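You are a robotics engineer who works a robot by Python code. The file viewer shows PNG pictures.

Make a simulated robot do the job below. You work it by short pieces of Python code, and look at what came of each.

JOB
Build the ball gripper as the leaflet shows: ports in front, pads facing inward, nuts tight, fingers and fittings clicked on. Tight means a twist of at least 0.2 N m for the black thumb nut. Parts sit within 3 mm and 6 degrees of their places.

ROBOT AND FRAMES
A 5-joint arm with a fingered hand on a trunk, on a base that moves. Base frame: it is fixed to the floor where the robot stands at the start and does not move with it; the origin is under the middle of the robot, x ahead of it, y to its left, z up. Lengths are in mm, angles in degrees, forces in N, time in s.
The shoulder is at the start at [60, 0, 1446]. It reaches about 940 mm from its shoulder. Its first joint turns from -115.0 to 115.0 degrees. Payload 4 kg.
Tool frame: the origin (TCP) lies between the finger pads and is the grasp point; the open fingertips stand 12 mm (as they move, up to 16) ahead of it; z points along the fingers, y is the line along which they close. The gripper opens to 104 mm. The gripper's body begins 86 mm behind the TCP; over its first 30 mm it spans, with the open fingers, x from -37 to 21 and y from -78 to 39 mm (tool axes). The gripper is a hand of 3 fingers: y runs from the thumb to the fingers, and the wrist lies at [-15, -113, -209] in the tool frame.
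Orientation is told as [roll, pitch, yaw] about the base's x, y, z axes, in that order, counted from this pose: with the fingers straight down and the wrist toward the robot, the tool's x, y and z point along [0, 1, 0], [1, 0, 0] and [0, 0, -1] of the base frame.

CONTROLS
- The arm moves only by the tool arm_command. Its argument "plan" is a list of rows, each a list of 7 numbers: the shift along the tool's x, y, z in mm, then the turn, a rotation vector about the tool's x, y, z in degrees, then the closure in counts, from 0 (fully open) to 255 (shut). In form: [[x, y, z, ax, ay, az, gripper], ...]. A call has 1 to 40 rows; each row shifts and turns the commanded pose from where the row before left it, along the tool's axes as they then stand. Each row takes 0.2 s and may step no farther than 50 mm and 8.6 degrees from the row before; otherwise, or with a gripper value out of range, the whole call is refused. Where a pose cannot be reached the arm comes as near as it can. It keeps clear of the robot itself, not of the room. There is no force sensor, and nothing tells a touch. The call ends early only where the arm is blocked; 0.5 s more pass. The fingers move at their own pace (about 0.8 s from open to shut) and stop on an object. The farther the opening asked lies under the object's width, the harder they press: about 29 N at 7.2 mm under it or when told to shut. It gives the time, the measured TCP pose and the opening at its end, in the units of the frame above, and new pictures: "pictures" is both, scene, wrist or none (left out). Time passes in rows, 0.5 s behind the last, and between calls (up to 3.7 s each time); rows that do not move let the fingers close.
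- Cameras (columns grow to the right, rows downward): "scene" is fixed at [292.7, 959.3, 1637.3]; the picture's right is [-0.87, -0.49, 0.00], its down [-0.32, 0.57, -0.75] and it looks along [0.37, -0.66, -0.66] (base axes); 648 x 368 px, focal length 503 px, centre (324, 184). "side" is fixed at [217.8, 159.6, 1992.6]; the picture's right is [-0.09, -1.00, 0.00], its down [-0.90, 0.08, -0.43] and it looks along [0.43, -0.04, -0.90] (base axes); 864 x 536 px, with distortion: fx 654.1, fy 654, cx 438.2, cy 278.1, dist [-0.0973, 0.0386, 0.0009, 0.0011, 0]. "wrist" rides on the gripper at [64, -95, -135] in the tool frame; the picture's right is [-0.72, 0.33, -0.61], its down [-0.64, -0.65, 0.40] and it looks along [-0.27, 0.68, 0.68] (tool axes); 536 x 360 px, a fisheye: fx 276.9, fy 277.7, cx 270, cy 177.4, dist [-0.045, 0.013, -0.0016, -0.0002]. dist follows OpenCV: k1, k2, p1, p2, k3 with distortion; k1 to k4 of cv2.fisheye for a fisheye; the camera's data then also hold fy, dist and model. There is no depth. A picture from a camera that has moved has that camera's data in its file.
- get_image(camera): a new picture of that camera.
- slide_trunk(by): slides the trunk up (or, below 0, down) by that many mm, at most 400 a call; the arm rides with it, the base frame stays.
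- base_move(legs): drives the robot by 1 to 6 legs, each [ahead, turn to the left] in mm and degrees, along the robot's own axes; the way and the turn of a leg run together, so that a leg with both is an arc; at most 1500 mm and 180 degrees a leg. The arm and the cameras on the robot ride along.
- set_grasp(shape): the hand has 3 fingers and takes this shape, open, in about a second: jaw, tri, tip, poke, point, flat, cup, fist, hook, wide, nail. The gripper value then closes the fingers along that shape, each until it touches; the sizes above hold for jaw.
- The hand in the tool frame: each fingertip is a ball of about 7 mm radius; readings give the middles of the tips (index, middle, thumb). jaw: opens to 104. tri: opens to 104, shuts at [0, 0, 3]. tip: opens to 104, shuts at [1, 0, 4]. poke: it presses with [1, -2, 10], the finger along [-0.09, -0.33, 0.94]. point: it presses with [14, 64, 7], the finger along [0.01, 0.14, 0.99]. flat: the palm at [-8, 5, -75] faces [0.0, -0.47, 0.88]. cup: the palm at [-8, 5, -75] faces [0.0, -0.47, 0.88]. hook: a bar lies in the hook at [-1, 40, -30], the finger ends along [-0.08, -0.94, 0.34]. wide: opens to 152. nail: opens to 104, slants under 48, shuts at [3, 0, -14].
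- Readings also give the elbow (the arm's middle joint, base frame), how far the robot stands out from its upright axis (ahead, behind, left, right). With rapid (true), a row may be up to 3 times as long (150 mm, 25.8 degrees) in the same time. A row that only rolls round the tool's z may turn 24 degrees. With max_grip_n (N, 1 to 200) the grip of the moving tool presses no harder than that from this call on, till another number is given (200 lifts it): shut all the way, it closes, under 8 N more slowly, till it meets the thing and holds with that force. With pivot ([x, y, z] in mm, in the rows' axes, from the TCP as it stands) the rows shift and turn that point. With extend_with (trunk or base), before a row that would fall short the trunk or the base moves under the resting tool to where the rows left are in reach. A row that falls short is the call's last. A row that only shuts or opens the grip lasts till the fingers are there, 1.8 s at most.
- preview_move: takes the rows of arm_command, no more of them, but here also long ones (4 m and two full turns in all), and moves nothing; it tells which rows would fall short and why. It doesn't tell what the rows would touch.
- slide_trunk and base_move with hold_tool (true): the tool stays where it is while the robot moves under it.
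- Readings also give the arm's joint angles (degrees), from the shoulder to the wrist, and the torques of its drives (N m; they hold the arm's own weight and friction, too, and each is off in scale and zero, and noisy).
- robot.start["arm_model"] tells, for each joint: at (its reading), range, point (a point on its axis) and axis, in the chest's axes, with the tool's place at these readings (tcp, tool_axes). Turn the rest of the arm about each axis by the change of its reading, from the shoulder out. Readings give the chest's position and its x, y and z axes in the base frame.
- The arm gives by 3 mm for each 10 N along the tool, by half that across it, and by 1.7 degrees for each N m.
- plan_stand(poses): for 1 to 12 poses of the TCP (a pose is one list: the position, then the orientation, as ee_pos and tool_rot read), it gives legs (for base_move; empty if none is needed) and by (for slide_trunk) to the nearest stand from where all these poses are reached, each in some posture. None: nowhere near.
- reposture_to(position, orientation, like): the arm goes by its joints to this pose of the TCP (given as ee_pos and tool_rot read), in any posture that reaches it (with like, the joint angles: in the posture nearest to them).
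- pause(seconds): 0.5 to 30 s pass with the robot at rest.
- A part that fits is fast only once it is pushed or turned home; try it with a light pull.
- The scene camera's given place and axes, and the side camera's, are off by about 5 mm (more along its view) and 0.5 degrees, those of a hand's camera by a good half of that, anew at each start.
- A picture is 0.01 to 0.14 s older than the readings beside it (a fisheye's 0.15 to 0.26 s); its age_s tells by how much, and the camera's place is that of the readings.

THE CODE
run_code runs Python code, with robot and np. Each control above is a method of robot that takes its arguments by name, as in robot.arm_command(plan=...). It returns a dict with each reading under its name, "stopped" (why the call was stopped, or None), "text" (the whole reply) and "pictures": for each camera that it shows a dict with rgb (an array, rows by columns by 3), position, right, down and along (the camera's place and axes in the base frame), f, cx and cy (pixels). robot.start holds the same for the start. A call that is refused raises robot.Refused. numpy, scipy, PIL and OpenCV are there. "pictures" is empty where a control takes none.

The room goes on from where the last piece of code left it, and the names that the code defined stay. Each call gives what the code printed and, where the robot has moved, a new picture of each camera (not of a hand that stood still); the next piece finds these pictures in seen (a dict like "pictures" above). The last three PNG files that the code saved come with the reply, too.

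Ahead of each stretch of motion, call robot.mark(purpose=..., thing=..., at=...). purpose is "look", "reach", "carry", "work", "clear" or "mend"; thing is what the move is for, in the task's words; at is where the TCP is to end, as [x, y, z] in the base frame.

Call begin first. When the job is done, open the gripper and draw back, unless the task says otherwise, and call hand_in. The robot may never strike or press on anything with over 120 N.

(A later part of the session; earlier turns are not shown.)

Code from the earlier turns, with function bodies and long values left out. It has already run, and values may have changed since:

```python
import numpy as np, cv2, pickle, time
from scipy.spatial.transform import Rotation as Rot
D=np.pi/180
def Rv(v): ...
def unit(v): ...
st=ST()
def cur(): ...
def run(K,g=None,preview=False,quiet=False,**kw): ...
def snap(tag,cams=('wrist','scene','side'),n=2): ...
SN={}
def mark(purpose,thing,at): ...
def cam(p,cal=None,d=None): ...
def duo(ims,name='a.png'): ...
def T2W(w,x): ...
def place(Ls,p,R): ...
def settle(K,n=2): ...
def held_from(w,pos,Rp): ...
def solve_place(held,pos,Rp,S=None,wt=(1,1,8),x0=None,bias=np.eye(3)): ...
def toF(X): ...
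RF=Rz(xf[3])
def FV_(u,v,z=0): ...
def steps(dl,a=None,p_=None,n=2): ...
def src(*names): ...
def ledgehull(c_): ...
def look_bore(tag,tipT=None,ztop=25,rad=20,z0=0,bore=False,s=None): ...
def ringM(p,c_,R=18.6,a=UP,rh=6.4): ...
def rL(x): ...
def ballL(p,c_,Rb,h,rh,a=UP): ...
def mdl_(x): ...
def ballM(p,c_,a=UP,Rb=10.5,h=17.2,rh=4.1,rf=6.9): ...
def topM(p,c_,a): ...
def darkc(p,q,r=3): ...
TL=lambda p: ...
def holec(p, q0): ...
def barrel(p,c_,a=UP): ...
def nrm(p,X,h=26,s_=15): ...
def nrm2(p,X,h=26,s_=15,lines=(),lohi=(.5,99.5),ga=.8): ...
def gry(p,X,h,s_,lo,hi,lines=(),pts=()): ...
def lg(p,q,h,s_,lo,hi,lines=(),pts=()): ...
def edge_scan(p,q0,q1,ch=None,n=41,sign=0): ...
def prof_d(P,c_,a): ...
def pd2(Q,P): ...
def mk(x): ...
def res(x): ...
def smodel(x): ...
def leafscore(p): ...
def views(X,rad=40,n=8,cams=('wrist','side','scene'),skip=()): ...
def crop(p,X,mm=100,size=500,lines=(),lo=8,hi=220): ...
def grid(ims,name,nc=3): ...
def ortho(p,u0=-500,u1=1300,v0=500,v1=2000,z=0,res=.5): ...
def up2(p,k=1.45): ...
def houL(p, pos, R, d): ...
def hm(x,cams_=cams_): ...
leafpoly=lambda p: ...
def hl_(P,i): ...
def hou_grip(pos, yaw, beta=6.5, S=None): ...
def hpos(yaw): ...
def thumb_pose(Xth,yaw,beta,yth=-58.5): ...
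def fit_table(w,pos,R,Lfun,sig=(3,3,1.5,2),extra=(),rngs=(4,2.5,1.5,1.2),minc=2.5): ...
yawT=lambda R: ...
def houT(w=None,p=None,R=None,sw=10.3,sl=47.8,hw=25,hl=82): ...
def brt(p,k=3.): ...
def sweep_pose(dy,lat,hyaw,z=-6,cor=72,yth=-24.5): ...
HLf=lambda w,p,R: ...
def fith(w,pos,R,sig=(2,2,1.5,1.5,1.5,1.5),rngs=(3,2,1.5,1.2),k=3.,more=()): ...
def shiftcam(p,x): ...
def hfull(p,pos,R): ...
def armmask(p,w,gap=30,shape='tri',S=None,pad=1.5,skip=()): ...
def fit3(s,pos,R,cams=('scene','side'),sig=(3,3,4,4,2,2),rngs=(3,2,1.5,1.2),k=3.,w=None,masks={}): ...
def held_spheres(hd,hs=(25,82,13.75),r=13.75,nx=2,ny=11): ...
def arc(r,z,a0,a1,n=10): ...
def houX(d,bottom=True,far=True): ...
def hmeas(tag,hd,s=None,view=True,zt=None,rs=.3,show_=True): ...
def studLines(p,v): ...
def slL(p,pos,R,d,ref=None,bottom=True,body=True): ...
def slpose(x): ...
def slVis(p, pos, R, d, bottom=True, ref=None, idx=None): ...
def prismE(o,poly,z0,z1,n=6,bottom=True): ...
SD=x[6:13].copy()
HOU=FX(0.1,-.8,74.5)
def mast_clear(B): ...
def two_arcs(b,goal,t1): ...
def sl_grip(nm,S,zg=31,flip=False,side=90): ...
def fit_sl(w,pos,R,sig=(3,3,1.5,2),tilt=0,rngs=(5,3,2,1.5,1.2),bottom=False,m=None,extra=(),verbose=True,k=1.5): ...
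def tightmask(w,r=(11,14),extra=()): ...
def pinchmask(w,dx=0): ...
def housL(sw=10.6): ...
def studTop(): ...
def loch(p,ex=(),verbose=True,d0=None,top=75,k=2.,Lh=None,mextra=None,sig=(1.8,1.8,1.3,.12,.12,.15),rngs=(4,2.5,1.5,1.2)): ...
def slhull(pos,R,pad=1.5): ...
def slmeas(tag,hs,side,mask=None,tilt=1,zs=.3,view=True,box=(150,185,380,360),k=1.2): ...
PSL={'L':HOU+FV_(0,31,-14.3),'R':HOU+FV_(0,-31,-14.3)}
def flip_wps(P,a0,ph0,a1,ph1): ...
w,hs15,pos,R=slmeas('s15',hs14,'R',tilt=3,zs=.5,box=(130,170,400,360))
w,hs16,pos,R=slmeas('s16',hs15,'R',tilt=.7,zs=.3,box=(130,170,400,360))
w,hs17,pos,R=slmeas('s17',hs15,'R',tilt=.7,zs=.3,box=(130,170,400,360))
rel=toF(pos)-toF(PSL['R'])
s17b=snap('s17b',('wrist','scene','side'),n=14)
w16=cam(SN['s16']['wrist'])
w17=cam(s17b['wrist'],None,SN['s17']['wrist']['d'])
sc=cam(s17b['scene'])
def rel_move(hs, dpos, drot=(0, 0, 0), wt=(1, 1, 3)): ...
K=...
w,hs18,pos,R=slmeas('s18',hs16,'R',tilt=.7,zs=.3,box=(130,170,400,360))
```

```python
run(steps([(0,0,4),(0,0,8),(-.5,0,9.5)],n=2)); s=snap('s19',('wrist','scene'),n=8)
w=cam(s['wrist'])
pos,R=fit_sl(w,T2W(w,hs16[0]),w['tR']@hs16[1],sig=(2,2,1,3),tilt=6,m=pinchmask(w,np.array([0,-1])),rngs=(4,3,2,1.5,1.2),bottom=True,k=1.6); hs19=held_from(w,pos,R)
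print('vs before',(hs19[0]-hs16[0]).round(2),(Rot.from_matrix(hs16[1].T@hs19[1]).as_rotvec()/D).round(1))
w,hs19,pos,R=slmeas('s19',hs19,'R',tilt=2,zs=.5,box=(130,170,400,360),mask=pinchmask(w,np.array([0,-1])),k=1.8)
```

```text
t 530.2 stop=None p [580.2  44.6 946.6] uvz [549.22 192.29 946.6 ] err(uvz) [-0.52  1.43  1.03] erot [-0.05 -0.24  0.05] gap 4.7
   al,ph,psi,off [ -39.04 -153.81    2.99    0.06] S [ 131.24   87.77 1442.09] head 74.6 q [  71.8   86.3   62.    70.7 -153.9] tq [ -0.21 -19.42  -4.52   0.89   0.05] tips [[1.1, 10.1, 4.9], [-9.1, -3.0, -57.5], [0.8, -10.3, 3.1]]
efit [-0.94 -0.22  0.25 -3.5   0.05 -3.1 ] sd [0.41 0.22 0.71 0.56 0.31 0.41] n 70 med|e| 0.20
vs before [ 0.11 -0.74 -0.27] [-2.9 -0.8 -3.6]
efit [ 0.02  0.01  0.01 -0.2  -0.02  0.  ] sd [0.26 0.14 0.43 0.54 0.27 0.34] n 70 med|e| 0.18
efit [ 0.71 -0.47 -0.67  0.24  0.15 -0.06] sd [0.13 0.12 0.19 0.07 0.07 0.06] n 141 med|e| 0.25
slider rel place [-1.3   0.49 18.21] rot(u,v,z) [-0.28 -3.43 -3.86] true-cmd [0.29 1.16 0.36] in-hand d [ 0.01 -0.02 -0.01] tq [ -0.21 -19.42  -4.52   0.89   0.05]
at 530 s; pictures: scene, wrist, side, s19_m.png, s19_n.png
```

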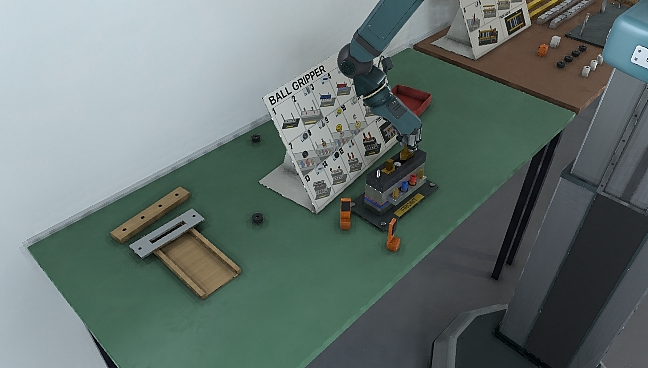

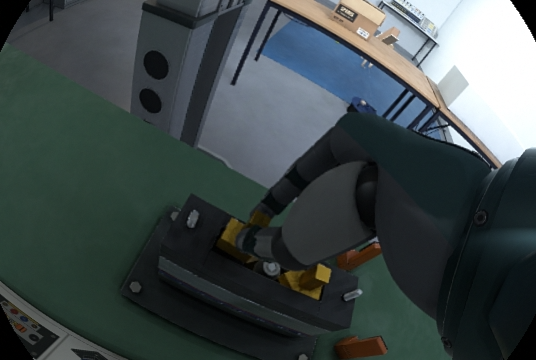

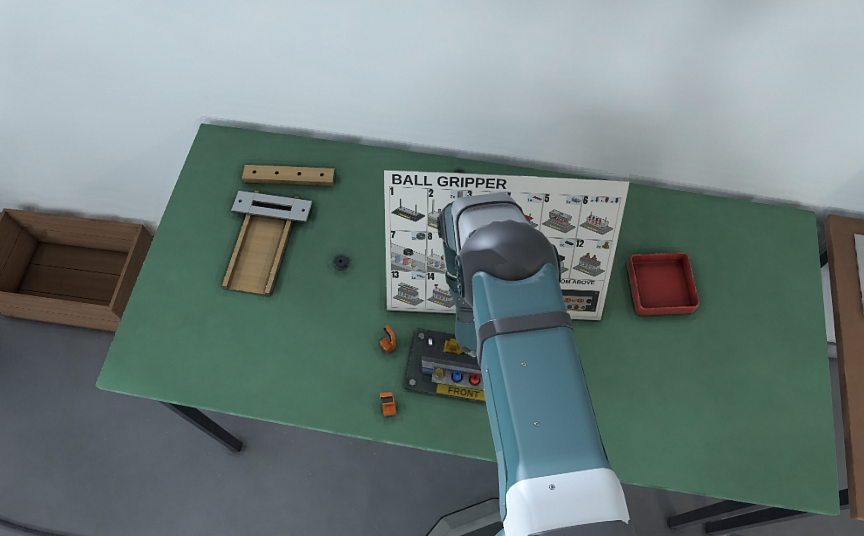

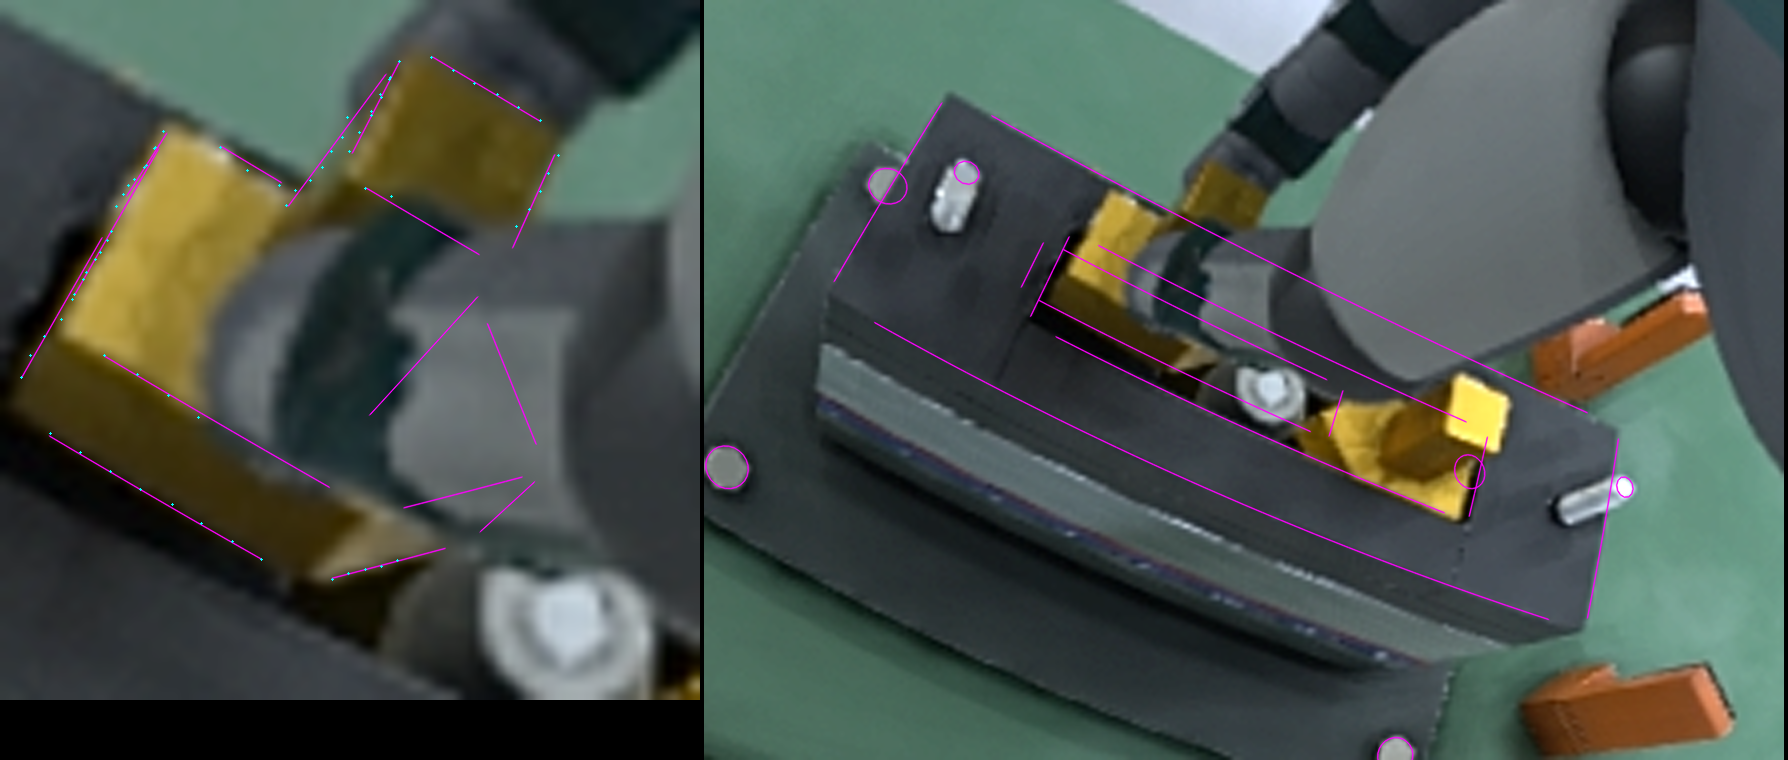

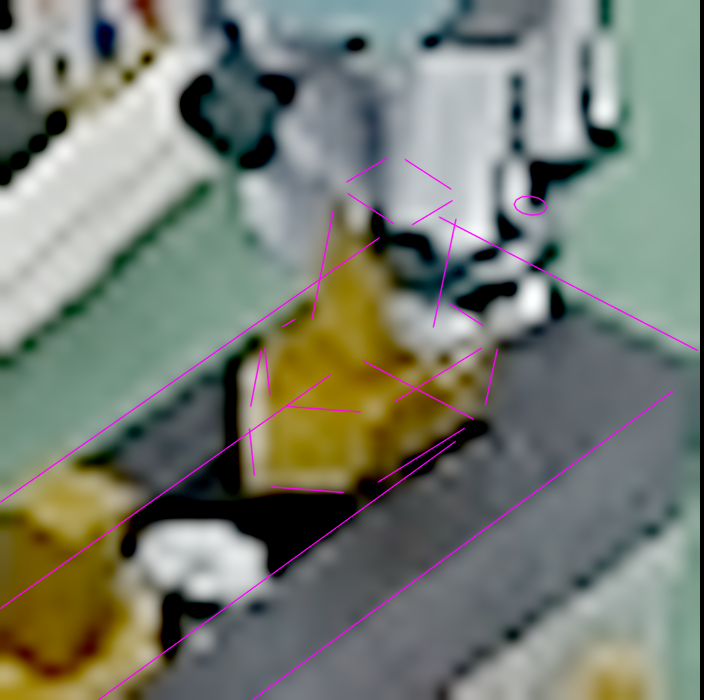

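```python
ray=unit(pos-w['position']); pos=pos+ray*(1.4/ray[2]); hs19=held_from(w,pos,R); rel=toF(pos)-toF(PSL['R']); print(rel)
tgt=np.array([-.15,0.0,16.3])-rel
K=settle(np.array([rel_move(hs19,tgt*f_,np.array([0,3.2,3.6])*f_,wt=(2,.4,3)) for f_ in (.35,.75,1)]),2); print(K[-1,3:])
run(K); s=snap('s20',('wrist','scene'),n=8)
w,hs20,pos,R=slmeas('s20',hs19,'R',tilt=1,zs=.1,box=(130,170,400,360),mask=pinchmask(w,np.array([0,-1])),k=1.8)
duo([lg(w,(240,250),30,13,6,90),lg(w,(240,250),30,13,6,90,housL()[:4]+place(slVis(w,pos,R,SD),pos,R))],'s20_z.png')
```

```text
[-0.6   0.3  19.61]
[ -41.43 -159.56]
t 531.3 stop=None p [582.1  41.8 942.6] uvz [551.78 190.07 942.6 ] err(uvz) [-0.07  1.12  0.21] erot [-0.02 -0.02 -0.13] gap 3.8
   al,ph,psi,off [ -41.42 -159.38    2.23    0.12] S [ 131.24   87.77 1442.1 ] head 74.6 q [  72.5   88.8   57.6   75.  -159.4] tq [ -0.48 -19.77  -4.8    0.81   0.02] tips [[1.1, 10.1, 4.9], [-9.1, -3.0, -57.5], [0.3, -11.8, 2.6]]
efit [ 0.74  0.29 -0.01  2.69  0.89  0.93] sd [0.14 0.09 0.1  0.6  0.25 0.34] n 66 med|e| 0.28
efit [ 1.6  -0.27  0.94  0.2   0.14 -0.  ] sd [0.13 0.12 0.19 0.07 0.08 0.07] n 121 med|e| 0.18
slider rel place [ 0.97  0.89 17.1 ] rot(u,v,z) [3.08 1.15 2.26] true-cmd [1.55 1.27 1.15] in-hand d [-0.77  0.03 -0.19] tq [ -0.48 -19.77  -4.8    0.81   0.02]
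at 531 s; pictures: scene, wrist, side, s20_m.png, s20_n.png, s20_z.png
```

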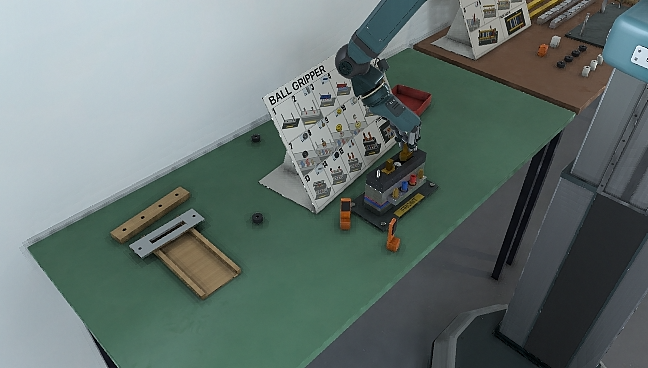

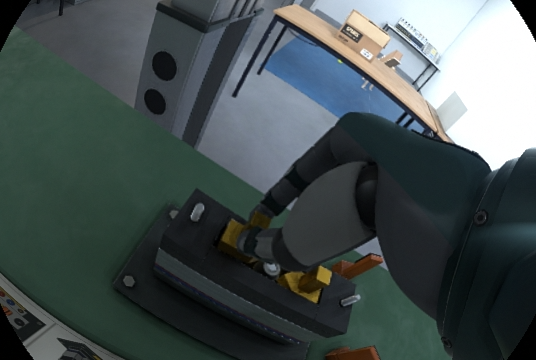

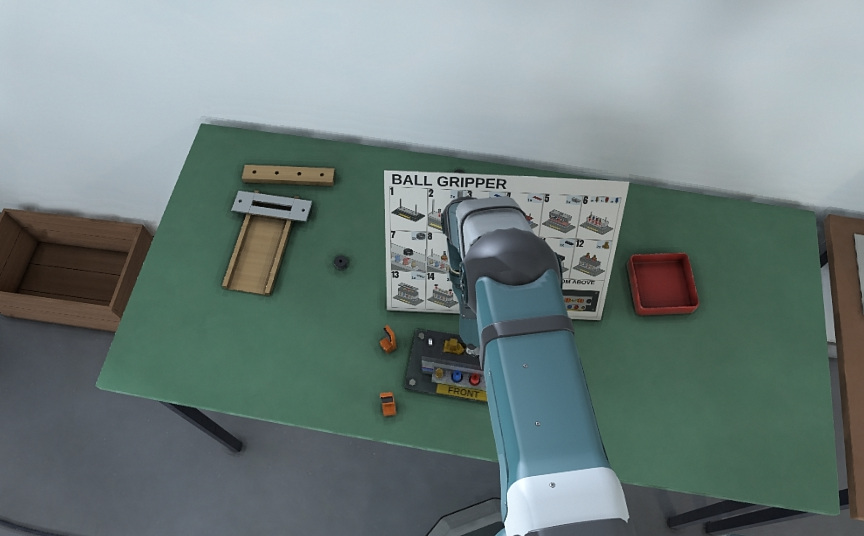

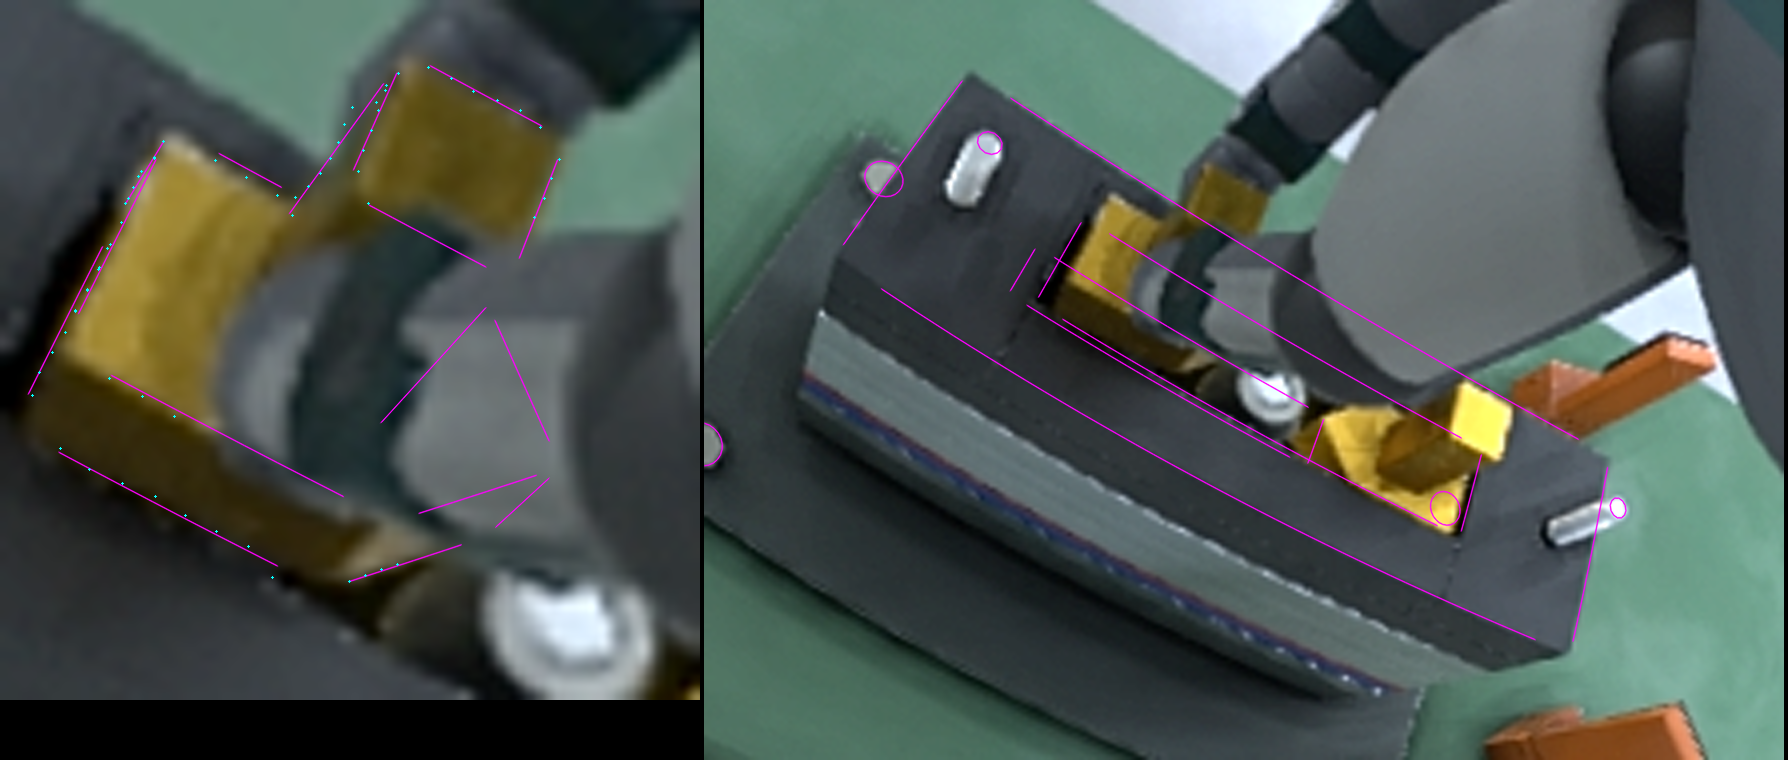

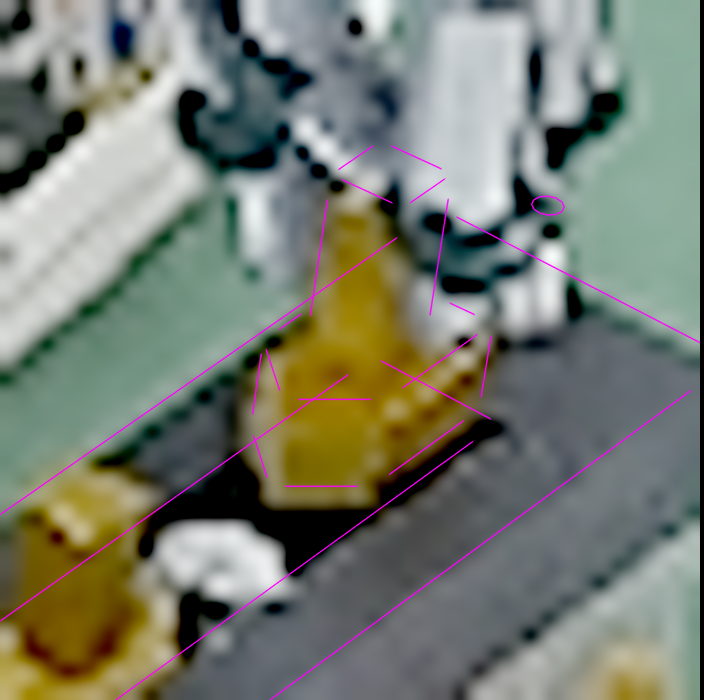

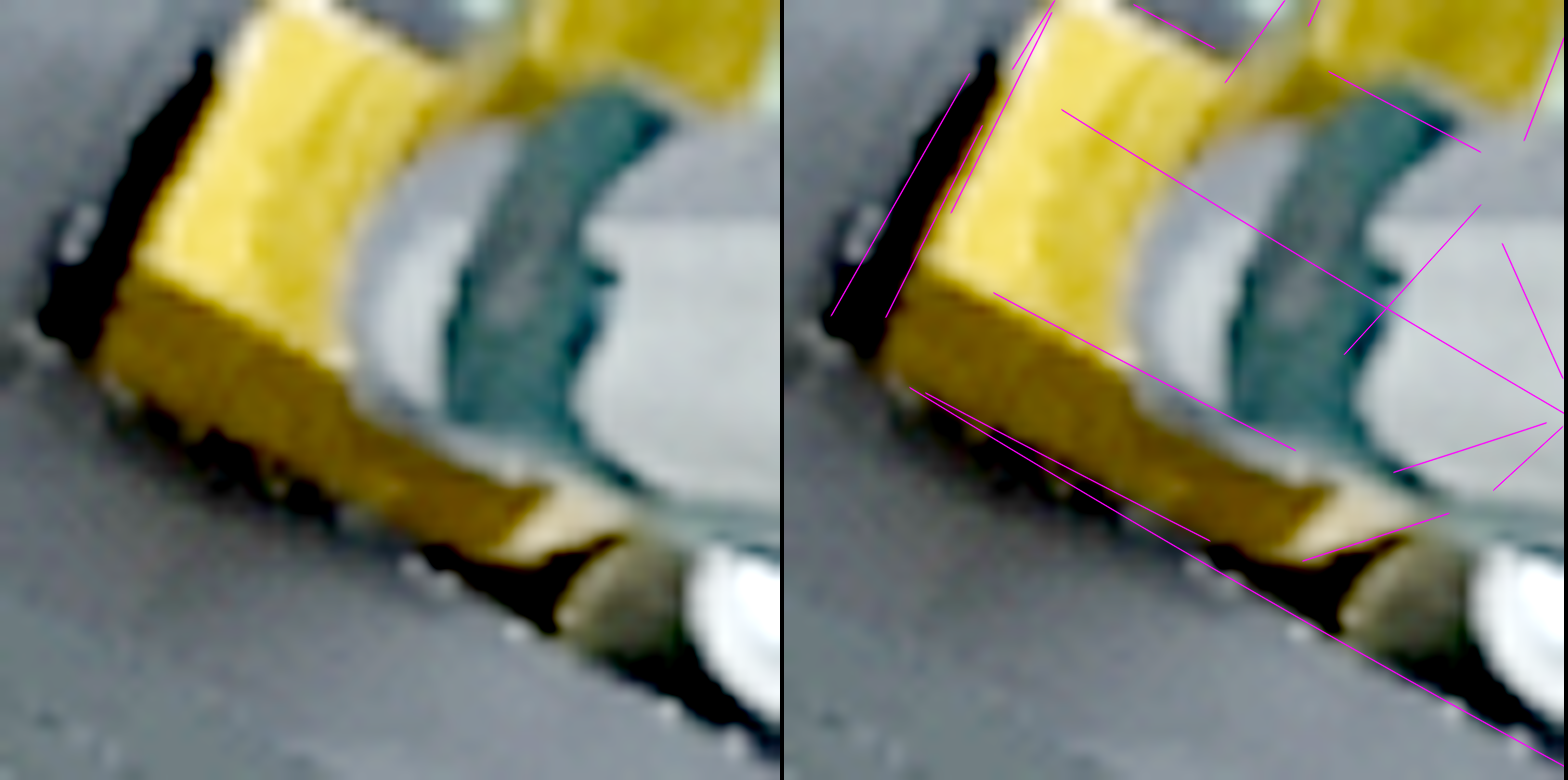

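```python
K=settle(np.array([rel_move(hs20,np.array([-1.15,-.5,.0])*f_,np.array([0,-.4,-1.9])*f_,wt=(2,.4,3)) for f_ in (.6,1)]),2); print(K[-1,3:])
run(K); s=snap('s21',('wrist','scene'),n=8)
w,hs21,pos,R=slmeas('s21',hs20,'R',tilt=1,zs=.1,box=(130,170,400,360),mask=pinchmask(w,np.array([0,-1])),k=1.8,view=False)
sc=cam(s['scene'])
duo([lg(w,(240,250),30,13,6,90,housL()[:4]+place(slVis(w,pos,R,SD),pos,R)),crop(sc,PSL['R']+[0,0,20],35,780,(),12,230)],'s21_z.png')
```

```text
[ -41.53 -156.69]
t 532.3 stop=None p [580.3  41.3 942.6] uvz [550.17 189.13 942.6 ] err(uvz) [-0.29 -0.37  0.23] erot [ 0.02  0.05 -0.11] gap 3.8
   al,ph,psi,off [ -41.57 -156.68    2.38    0.06] S [ 131.24   87.77 1442.1 ] head 74.6 q [  72.3   89.1   57.1   75.4 -156.8] tq [ -0.11 -20.36  -4.31   0.83   0.06] tips [[1.1, 10.1, 4.9], [-9.1, -3.0, -57.5], [0.3, -11.8, 2.6]]
efit [-0.04 -0.02  0.    0.46  0.39  0.15] sd [0.13 0.09 0.1  0.59 0.26 0.33] n 65 med|e| 0.27
efit [ 1.63  0.68 -0.35  0.24  0.22  0.02] sd [0.14 0.13 0.19 0.07 0.08 0.07] n 118 med|e| 0.22
slider rel place [-0.89  0.02 15.84] rot(u,v,z) [1.64 1.08 0.9 ] true-cmd [ 1.11  0.71 -0.12] in-hand d [-0.15  0.17 -0.04] tq [ -0.11 -20.36  -4.31   0.83   0.06]
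at 532 s; pictures: scene, wrist, side, s21_z.png
```

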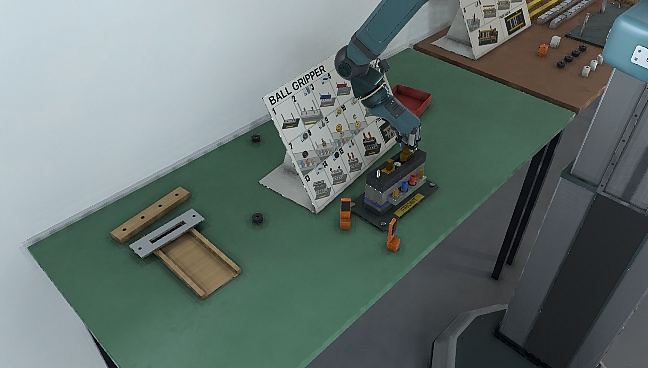

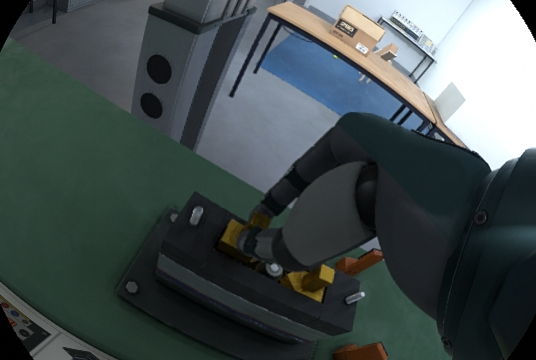

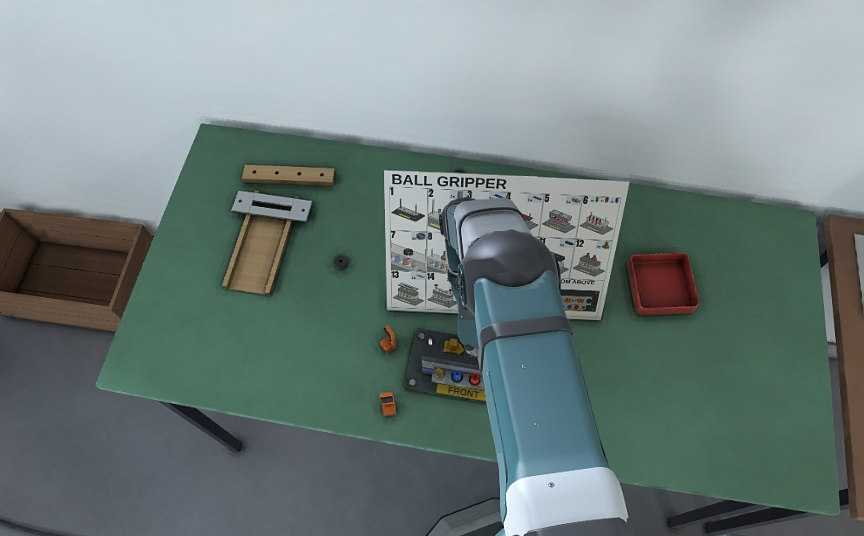

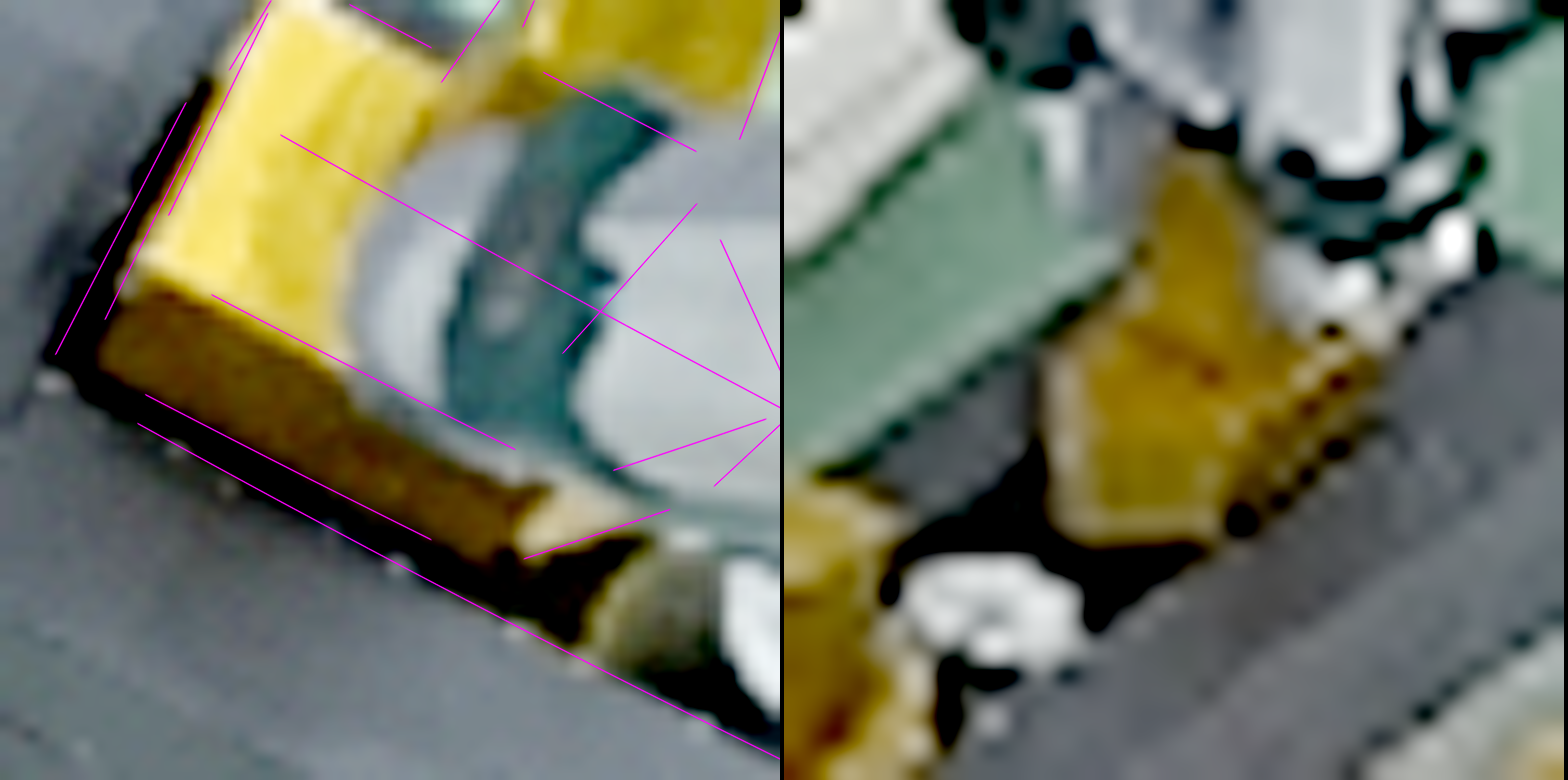

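```python
mark('carry','brass slider into the housing',st.cp+[0,0,-15.8])
run(steps([(.3,0,-1),(.35,0,-2.5),(.35,0,-4.5)],n=2)); s=snap('s22',('wrist',),n=5)
w,hs22,pos,R=slmeas('s22',hs21,'R',tilt=2,zs=.1,box=(130,170,400,360),mask=pinchmask(w,np.array([0,-1])),k=1.8,view=False)
duo([lg(w,(245,240),36,11,6,90)],'s22_z.png')
```

```text
t 533.4 stop=None p [581.9  42.5 940. ] uvz [551.41 190.7  940.  ] err(uvz) [0.6  1.2  2.13] erot [ 0.02  0.05 -0.1 ] gap 3.9
   al,ph,psi,off [ -41.57 -156.58    2.51    0.14] S [ 131.     87.5  1442.21] head 74.6 q [  72.2   89.5   56.6   75.5 -156.8] tq [ -0.49 -16.98  -2.97   0.32  -0.05] tips [[1.0, 8.8, 3.7], [-9.1, -3.0, -57.5], [0.4, -12.1, 2.9]]
efit [ 0.55  0.21 -0.    1.57  0.14  2.67] sd [0.14 0.09 0.1  0.59 0.26 0.36] n 62 med|e| 0.23
efit [ 0.39 -0.64  0.89  0.27  0.21  0.04] sd [0.13 0.13 0.18 0.07 0.08 0.07] n 117 med|e| 0.21
slider rel place [-1.46  0.03 14.53] rot(u,v,z) [1.14 3.71 2.45] true-cmd [1.14 0.68 3.02] in-hand d [ 0.01  0.95 -0.01] tq [ -0.49 -16.98  -2.97   0.32  -0.05]
at 533 s; pictures: scene, wrist, side, s22_z.png
```

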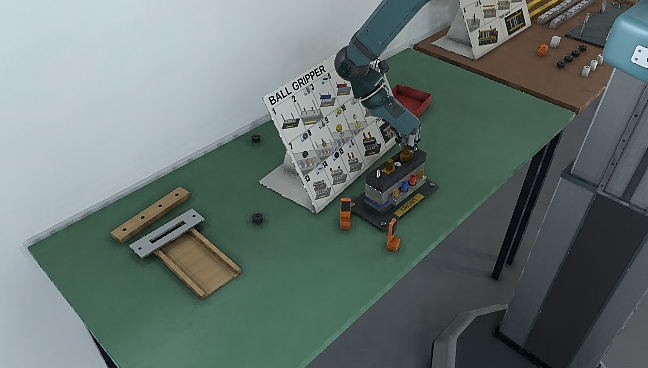

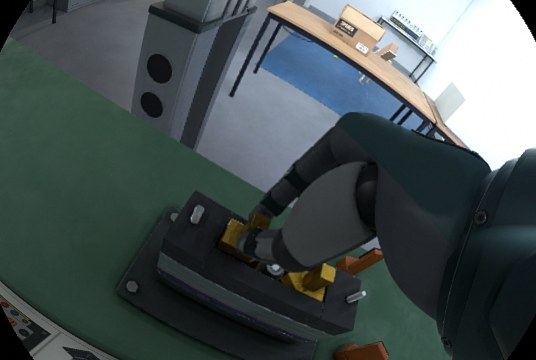

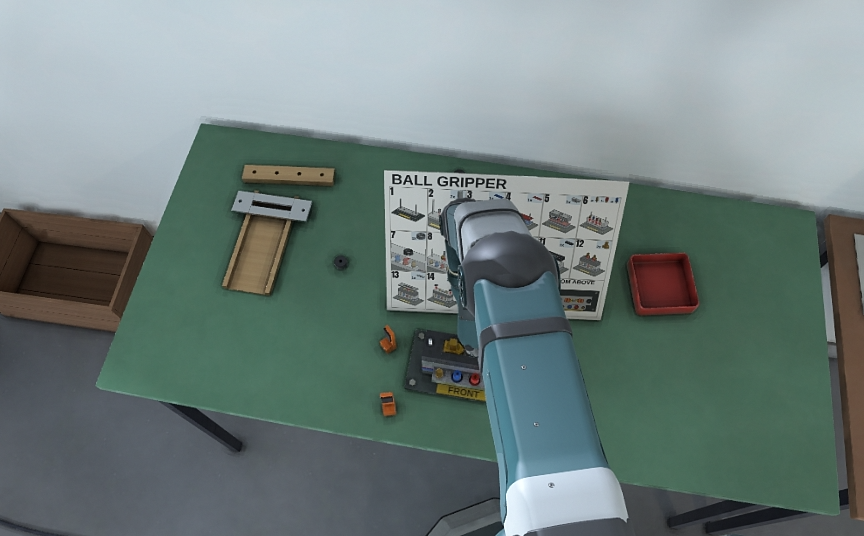

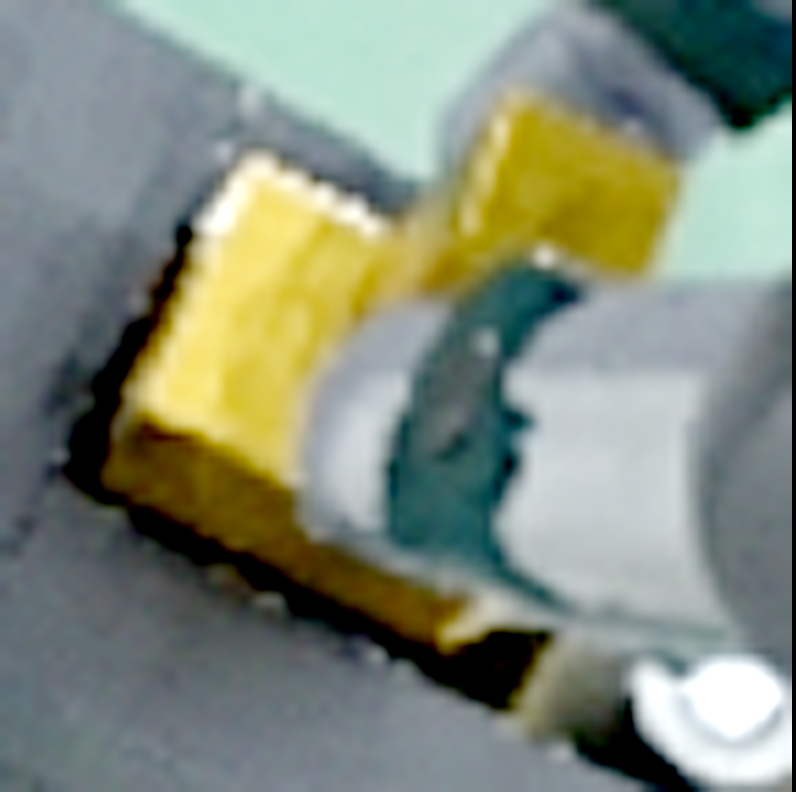

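```python
seq=(((.3,0,1.6),1.0),((.9,0,2.1),1.6),((1.2,0,2.1),1.6),((1.2,0,1.5),1.6),((1.1,0,.3),1.2),((1.0,0,-1),.6),((.9,0,-2),0),((.9,0,-2),0))
K=np.array([rel_move(hs21,d,(0,t_,-.4),wt=(3,.4,2)) for d,t_ in seq])
run(K); s=snap('s23',('wrist',),n=5)
w,hs23,pos,R=slmeas('s23',hs21,'R',tilt=2,zs=.1,box=(130,170,400,360),mask=pinchmask(w,np.array([0,-1])),k=1.8,view=False)
duo([lg(w,(245,240),36,11,6,90)],'s23_z.png')
```

```text
t 535.2 stop=None p [581.1  40.7 935.1] uvz [551.1  188.75 935.1 ] err(uvz) [-0.61 -0.97 -0.76] erot [ 0.02  0.07 -0.11] gap 4.2
   al,ph,psi,off [ -41.7  -156.15    2.36    0.02] S [ 131.36   87.7  1442.1 ] head 74.6 q [  72.3   90.7   55.1   75.9 -156.2] tq [  0.   -20.12  -4.45   0.83   0.01] tips [[1.0, 8.8, 3.7], [-9.1, -3.0, -57.5], [0.4, -12.1, 2.9]]
efit [ 1.08 -0.17 -0.01  1.55  0.55  2.44] sd [0.14 0.09 0.1  0.66 0.31 0.47] n 56 med|e| 0.33
efit [2.04 1.72 0.91 0.24 0.14 0.01] sd [0.12 0.12 0.17 0.07 0.08 0.07] n 123 med|e| 0.20
slider rel place [-0.06  0.57  9.63] rot(u,v,z) [1.18 3.52 2.03] true-cmd [0.92 1.21 0.15] in-hand d [-0.02  0.28 -0.03] tq [  0.   -20.12  -4.45   0.83   0.01]
at 535 s; pictures: scene, wrist, side, s23_z.png
```

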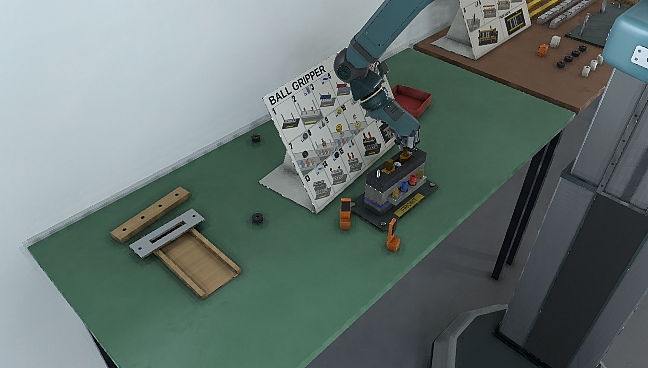

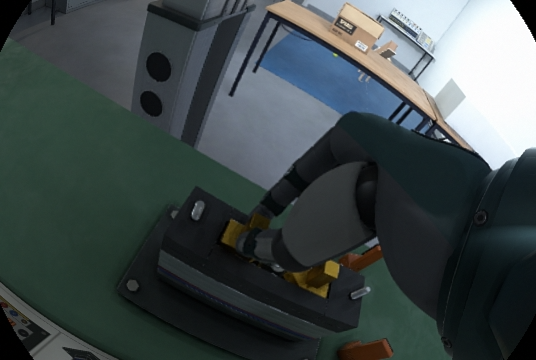

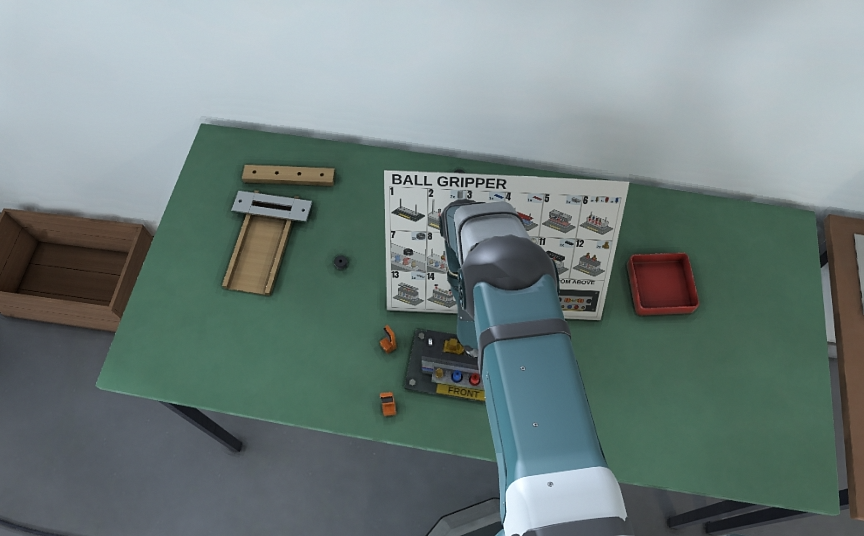

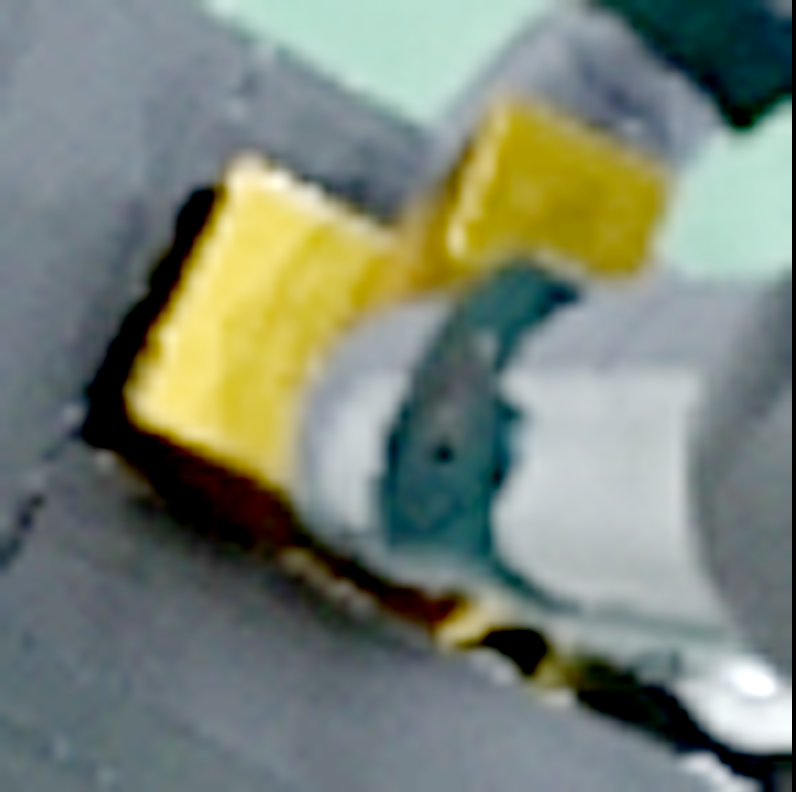

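```python
K=settle(np.array([rel_move(hs23,(0,-.5*f_,z_),(0,-2.4*f_,-.8*f_),wt=(3,.4,2)) for f_,z_ in ((.5,-2.5),(1,-5.5),(1,-8.3),(1,-9.8))]),2)
run(K); s=snap('s24',('wrist','scene'),n=5)
w,hs24,pos,R=slmeas('s24',hs23,'R',tilt=2,zs=.1,box=(130,170,400,360),mask=pinchmask(w,np.array([0,-1])),k=1.8,view=False)
duo([lg(w,(245,240),36,11,6,90),crop(cam(s['scene']),HOU+[0,0,10],60,792,(),12,230)],'s24_z.png')
```

```text
t 536.5 stop=None p [581.3  40.6 926.9] uvz [551.31 188.71 926.9 ] err(uvz) [ 0.94 -0.52  0.86] erot [ 0.03 -0.14 -0.11] gap 4.2
   al,ph,psi,off [ -39.21 -155.01    2.41   -0.02] S [ 131.01   87.81 1442.2 ] head 74.6 q [  72.2   90.1   57.5   71.8 -155. ] tq [ -0.3  -18.77  -3.97   0.26  -0.06] tips [[1.0, 8.8, 3.7], [-9.1, -3.0, -57.5], [0.4, -12.1, 2.9]]
efit [-0.15  0.27  0.   -0.14  0.61  1.1 ] sd [0.13 0.09 0.1  0.65 0.29 0.51] n 53 med|e| 0.29
efit [ 0.75  1.24  0.41  0.22  0.23 -0.07] sd [0.12 0.11 0.17 0.07 0.07 0.06] n 131 med|e| 0.22
slider rel place [-0.44  0.1   0.98] rot(u,v,z) [1.44 2.21 1.03] true-cmd [1.35 0.86 1.27] in-hand d [-0.33  0.89 -0.12] tq [ -0.3  -18.77  -3.97   0.26  -0.06]
at 537 s; pictures: scene, wrist, side, s24_z.png
```

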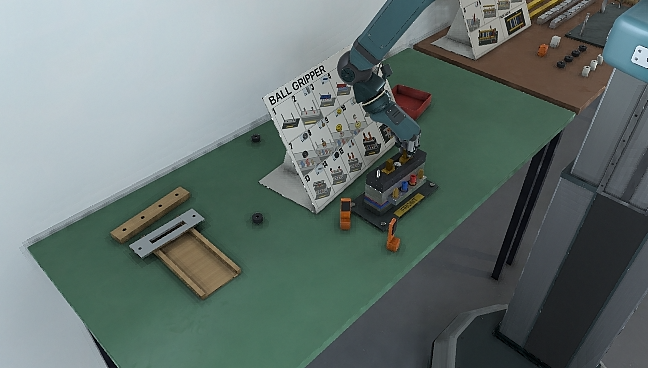

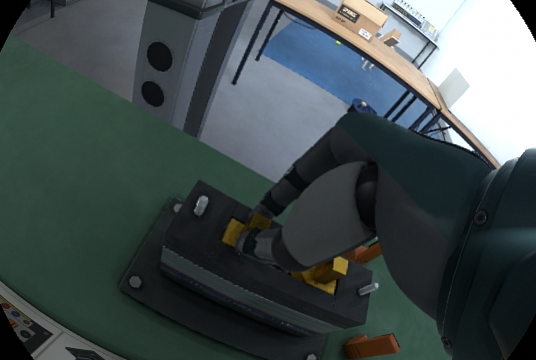

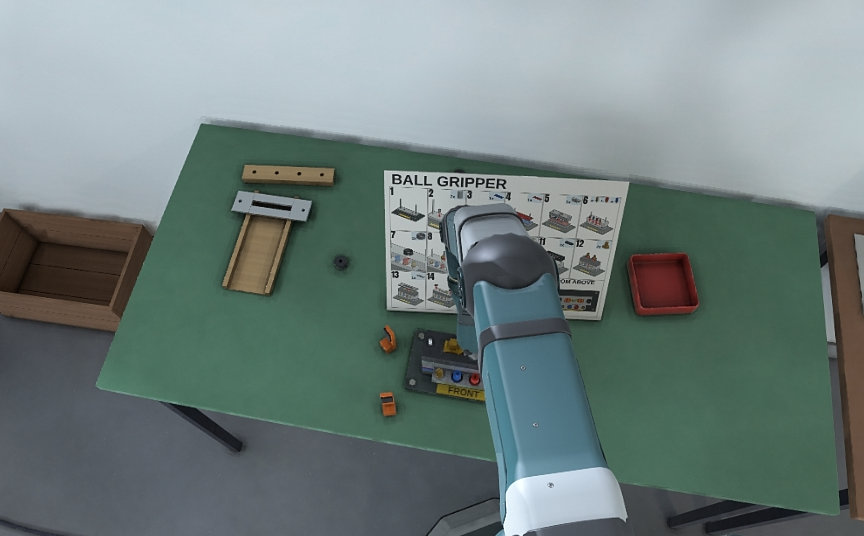

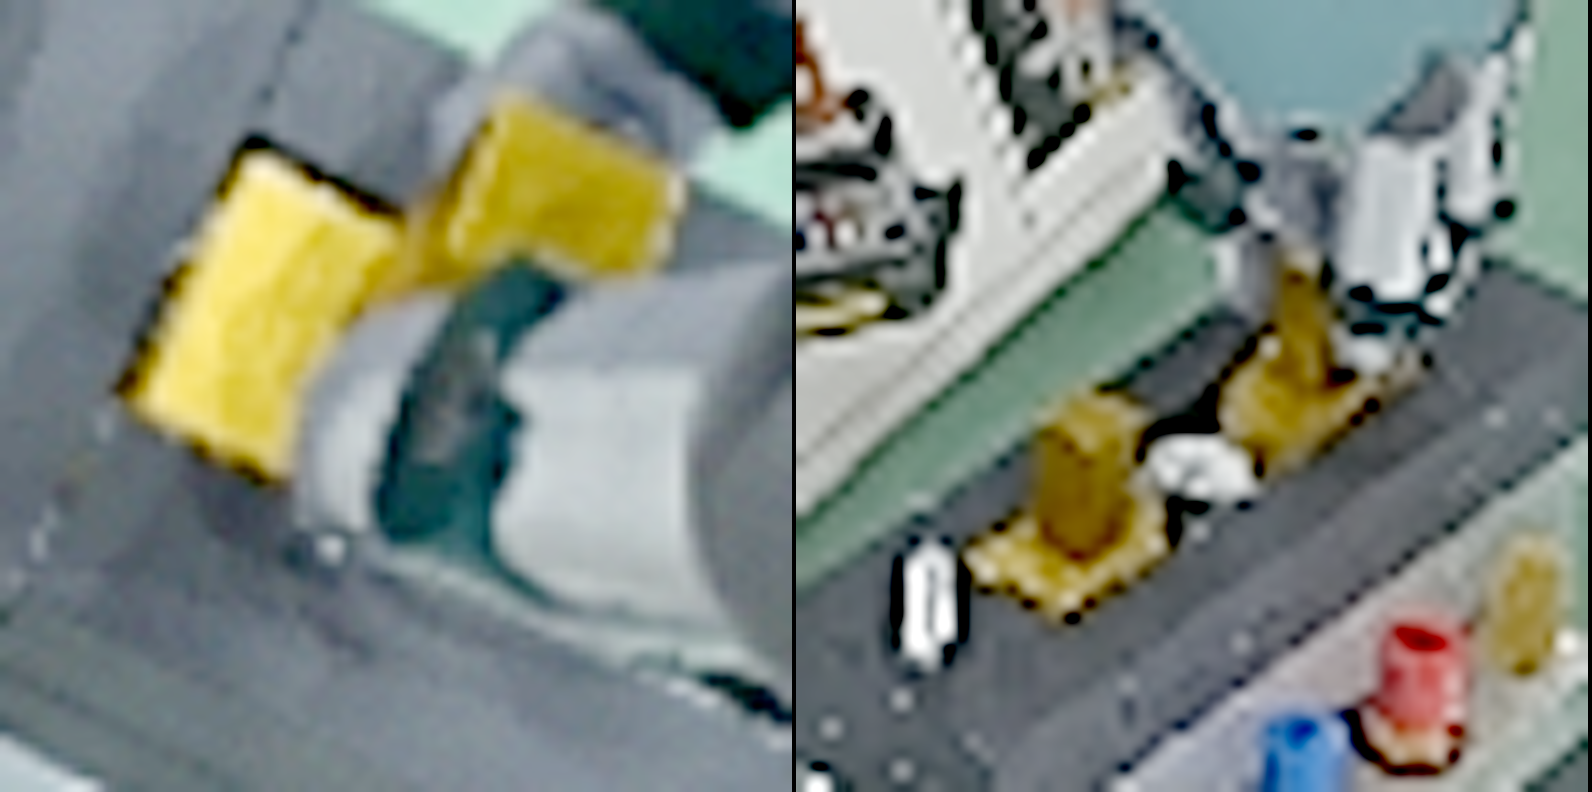

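```python
src('path','settle','steps','rel_move','run','grip','G','cur','orient','flip_wps','mark')
```

```text
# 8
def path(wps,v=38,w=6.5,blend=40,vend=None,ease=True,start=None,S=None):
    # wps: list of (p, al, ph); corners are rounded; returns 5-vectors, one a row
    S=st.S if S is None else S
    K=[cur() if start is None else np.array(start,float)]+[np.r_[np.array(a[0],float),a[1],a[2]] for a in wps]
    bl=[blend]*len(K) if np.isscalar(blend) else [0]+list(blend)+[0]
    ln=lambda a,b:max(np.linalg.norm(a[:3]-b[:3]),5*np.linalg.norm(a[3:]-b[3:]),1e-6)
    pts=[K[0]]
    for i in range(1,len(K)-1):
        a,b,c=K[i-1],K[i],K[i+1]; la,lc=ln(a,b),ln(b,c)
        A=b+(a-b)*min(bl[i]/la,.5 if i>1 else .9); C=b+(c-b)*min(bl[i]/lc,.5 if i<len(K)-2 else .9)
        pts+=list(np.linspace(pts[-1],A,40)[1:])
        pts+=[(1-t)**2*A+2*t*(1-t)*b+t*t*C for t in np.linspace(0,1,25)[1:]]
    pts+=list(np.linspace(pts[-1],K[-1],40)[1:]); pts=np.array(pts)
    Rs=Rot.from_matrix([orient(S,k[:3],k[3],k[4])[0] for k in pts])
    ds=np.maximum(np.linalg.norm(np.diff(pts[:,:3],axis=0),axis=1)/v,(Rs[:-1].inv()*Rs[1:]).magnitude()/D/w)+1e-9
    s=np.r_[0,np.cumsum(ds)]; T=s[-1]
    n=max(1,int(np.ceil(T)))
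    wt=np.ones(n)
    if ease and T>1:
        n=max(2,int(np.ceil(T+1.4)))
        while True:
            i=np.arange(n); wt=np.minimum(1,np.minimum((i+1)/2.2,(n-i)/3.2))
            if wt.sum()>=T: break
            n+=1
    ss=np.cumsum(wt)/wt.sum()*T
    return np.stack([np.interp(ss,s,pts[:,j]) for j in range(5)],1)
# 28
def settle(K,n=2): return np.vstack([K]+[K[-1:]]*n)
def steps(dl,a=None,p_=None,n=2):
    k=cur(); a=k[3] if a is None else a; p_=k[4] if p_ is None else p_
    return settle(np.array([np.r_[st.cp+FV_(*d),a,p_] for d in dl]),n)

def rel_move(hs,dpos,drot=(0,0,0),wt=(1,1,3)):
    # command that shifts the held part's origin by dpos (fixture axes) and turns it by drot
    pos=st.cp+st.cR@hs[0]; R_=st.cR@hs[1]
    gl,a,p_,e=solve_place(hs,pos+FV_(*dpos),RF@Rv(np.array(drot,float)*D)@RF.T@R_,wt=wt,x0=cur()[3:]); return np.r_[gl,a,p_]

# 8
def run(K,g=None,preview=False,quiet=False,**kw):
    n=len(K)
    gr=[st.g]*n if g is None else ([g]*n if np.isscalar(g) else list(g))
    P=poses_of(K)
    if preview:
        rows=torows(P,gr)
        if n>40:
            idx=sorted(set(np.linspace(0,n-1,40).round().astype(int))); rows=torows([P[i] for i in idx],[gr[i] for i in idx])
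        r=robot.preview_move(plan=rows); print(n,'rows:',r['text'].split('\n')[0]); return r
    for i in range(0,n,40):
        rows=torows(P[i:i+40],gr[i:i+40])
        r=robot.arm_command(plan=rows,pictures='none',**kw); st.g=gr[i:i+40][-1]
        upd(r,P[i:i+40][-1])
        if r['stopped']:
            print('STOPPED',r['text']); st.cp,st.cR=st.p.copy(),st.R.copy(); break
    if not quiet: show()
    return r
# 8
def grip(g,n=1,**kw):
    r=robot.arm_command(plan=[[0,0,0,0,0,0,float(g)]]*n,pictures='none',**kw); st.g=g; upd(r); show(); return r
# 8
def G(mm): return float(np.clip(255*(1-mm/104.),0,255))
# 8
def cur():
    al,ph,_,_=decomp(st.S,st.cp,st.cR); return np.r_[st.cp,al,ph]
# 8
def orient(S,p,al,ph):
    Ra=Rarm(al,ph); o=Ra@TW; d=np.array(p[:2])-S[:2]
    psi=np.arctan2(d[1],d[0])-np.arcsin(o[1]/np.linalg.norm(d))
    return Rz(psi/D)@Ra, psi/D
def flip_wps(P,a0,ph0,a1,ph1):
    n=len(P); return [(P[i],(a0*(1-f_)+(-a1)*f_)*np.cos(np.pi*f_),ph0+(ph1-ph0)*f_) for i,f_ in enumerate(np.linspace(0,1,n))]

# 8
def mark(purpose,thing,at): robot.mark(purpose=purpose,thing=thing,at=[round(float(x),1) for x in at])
at 537 s; pictures: none, as the robot has not moved
```

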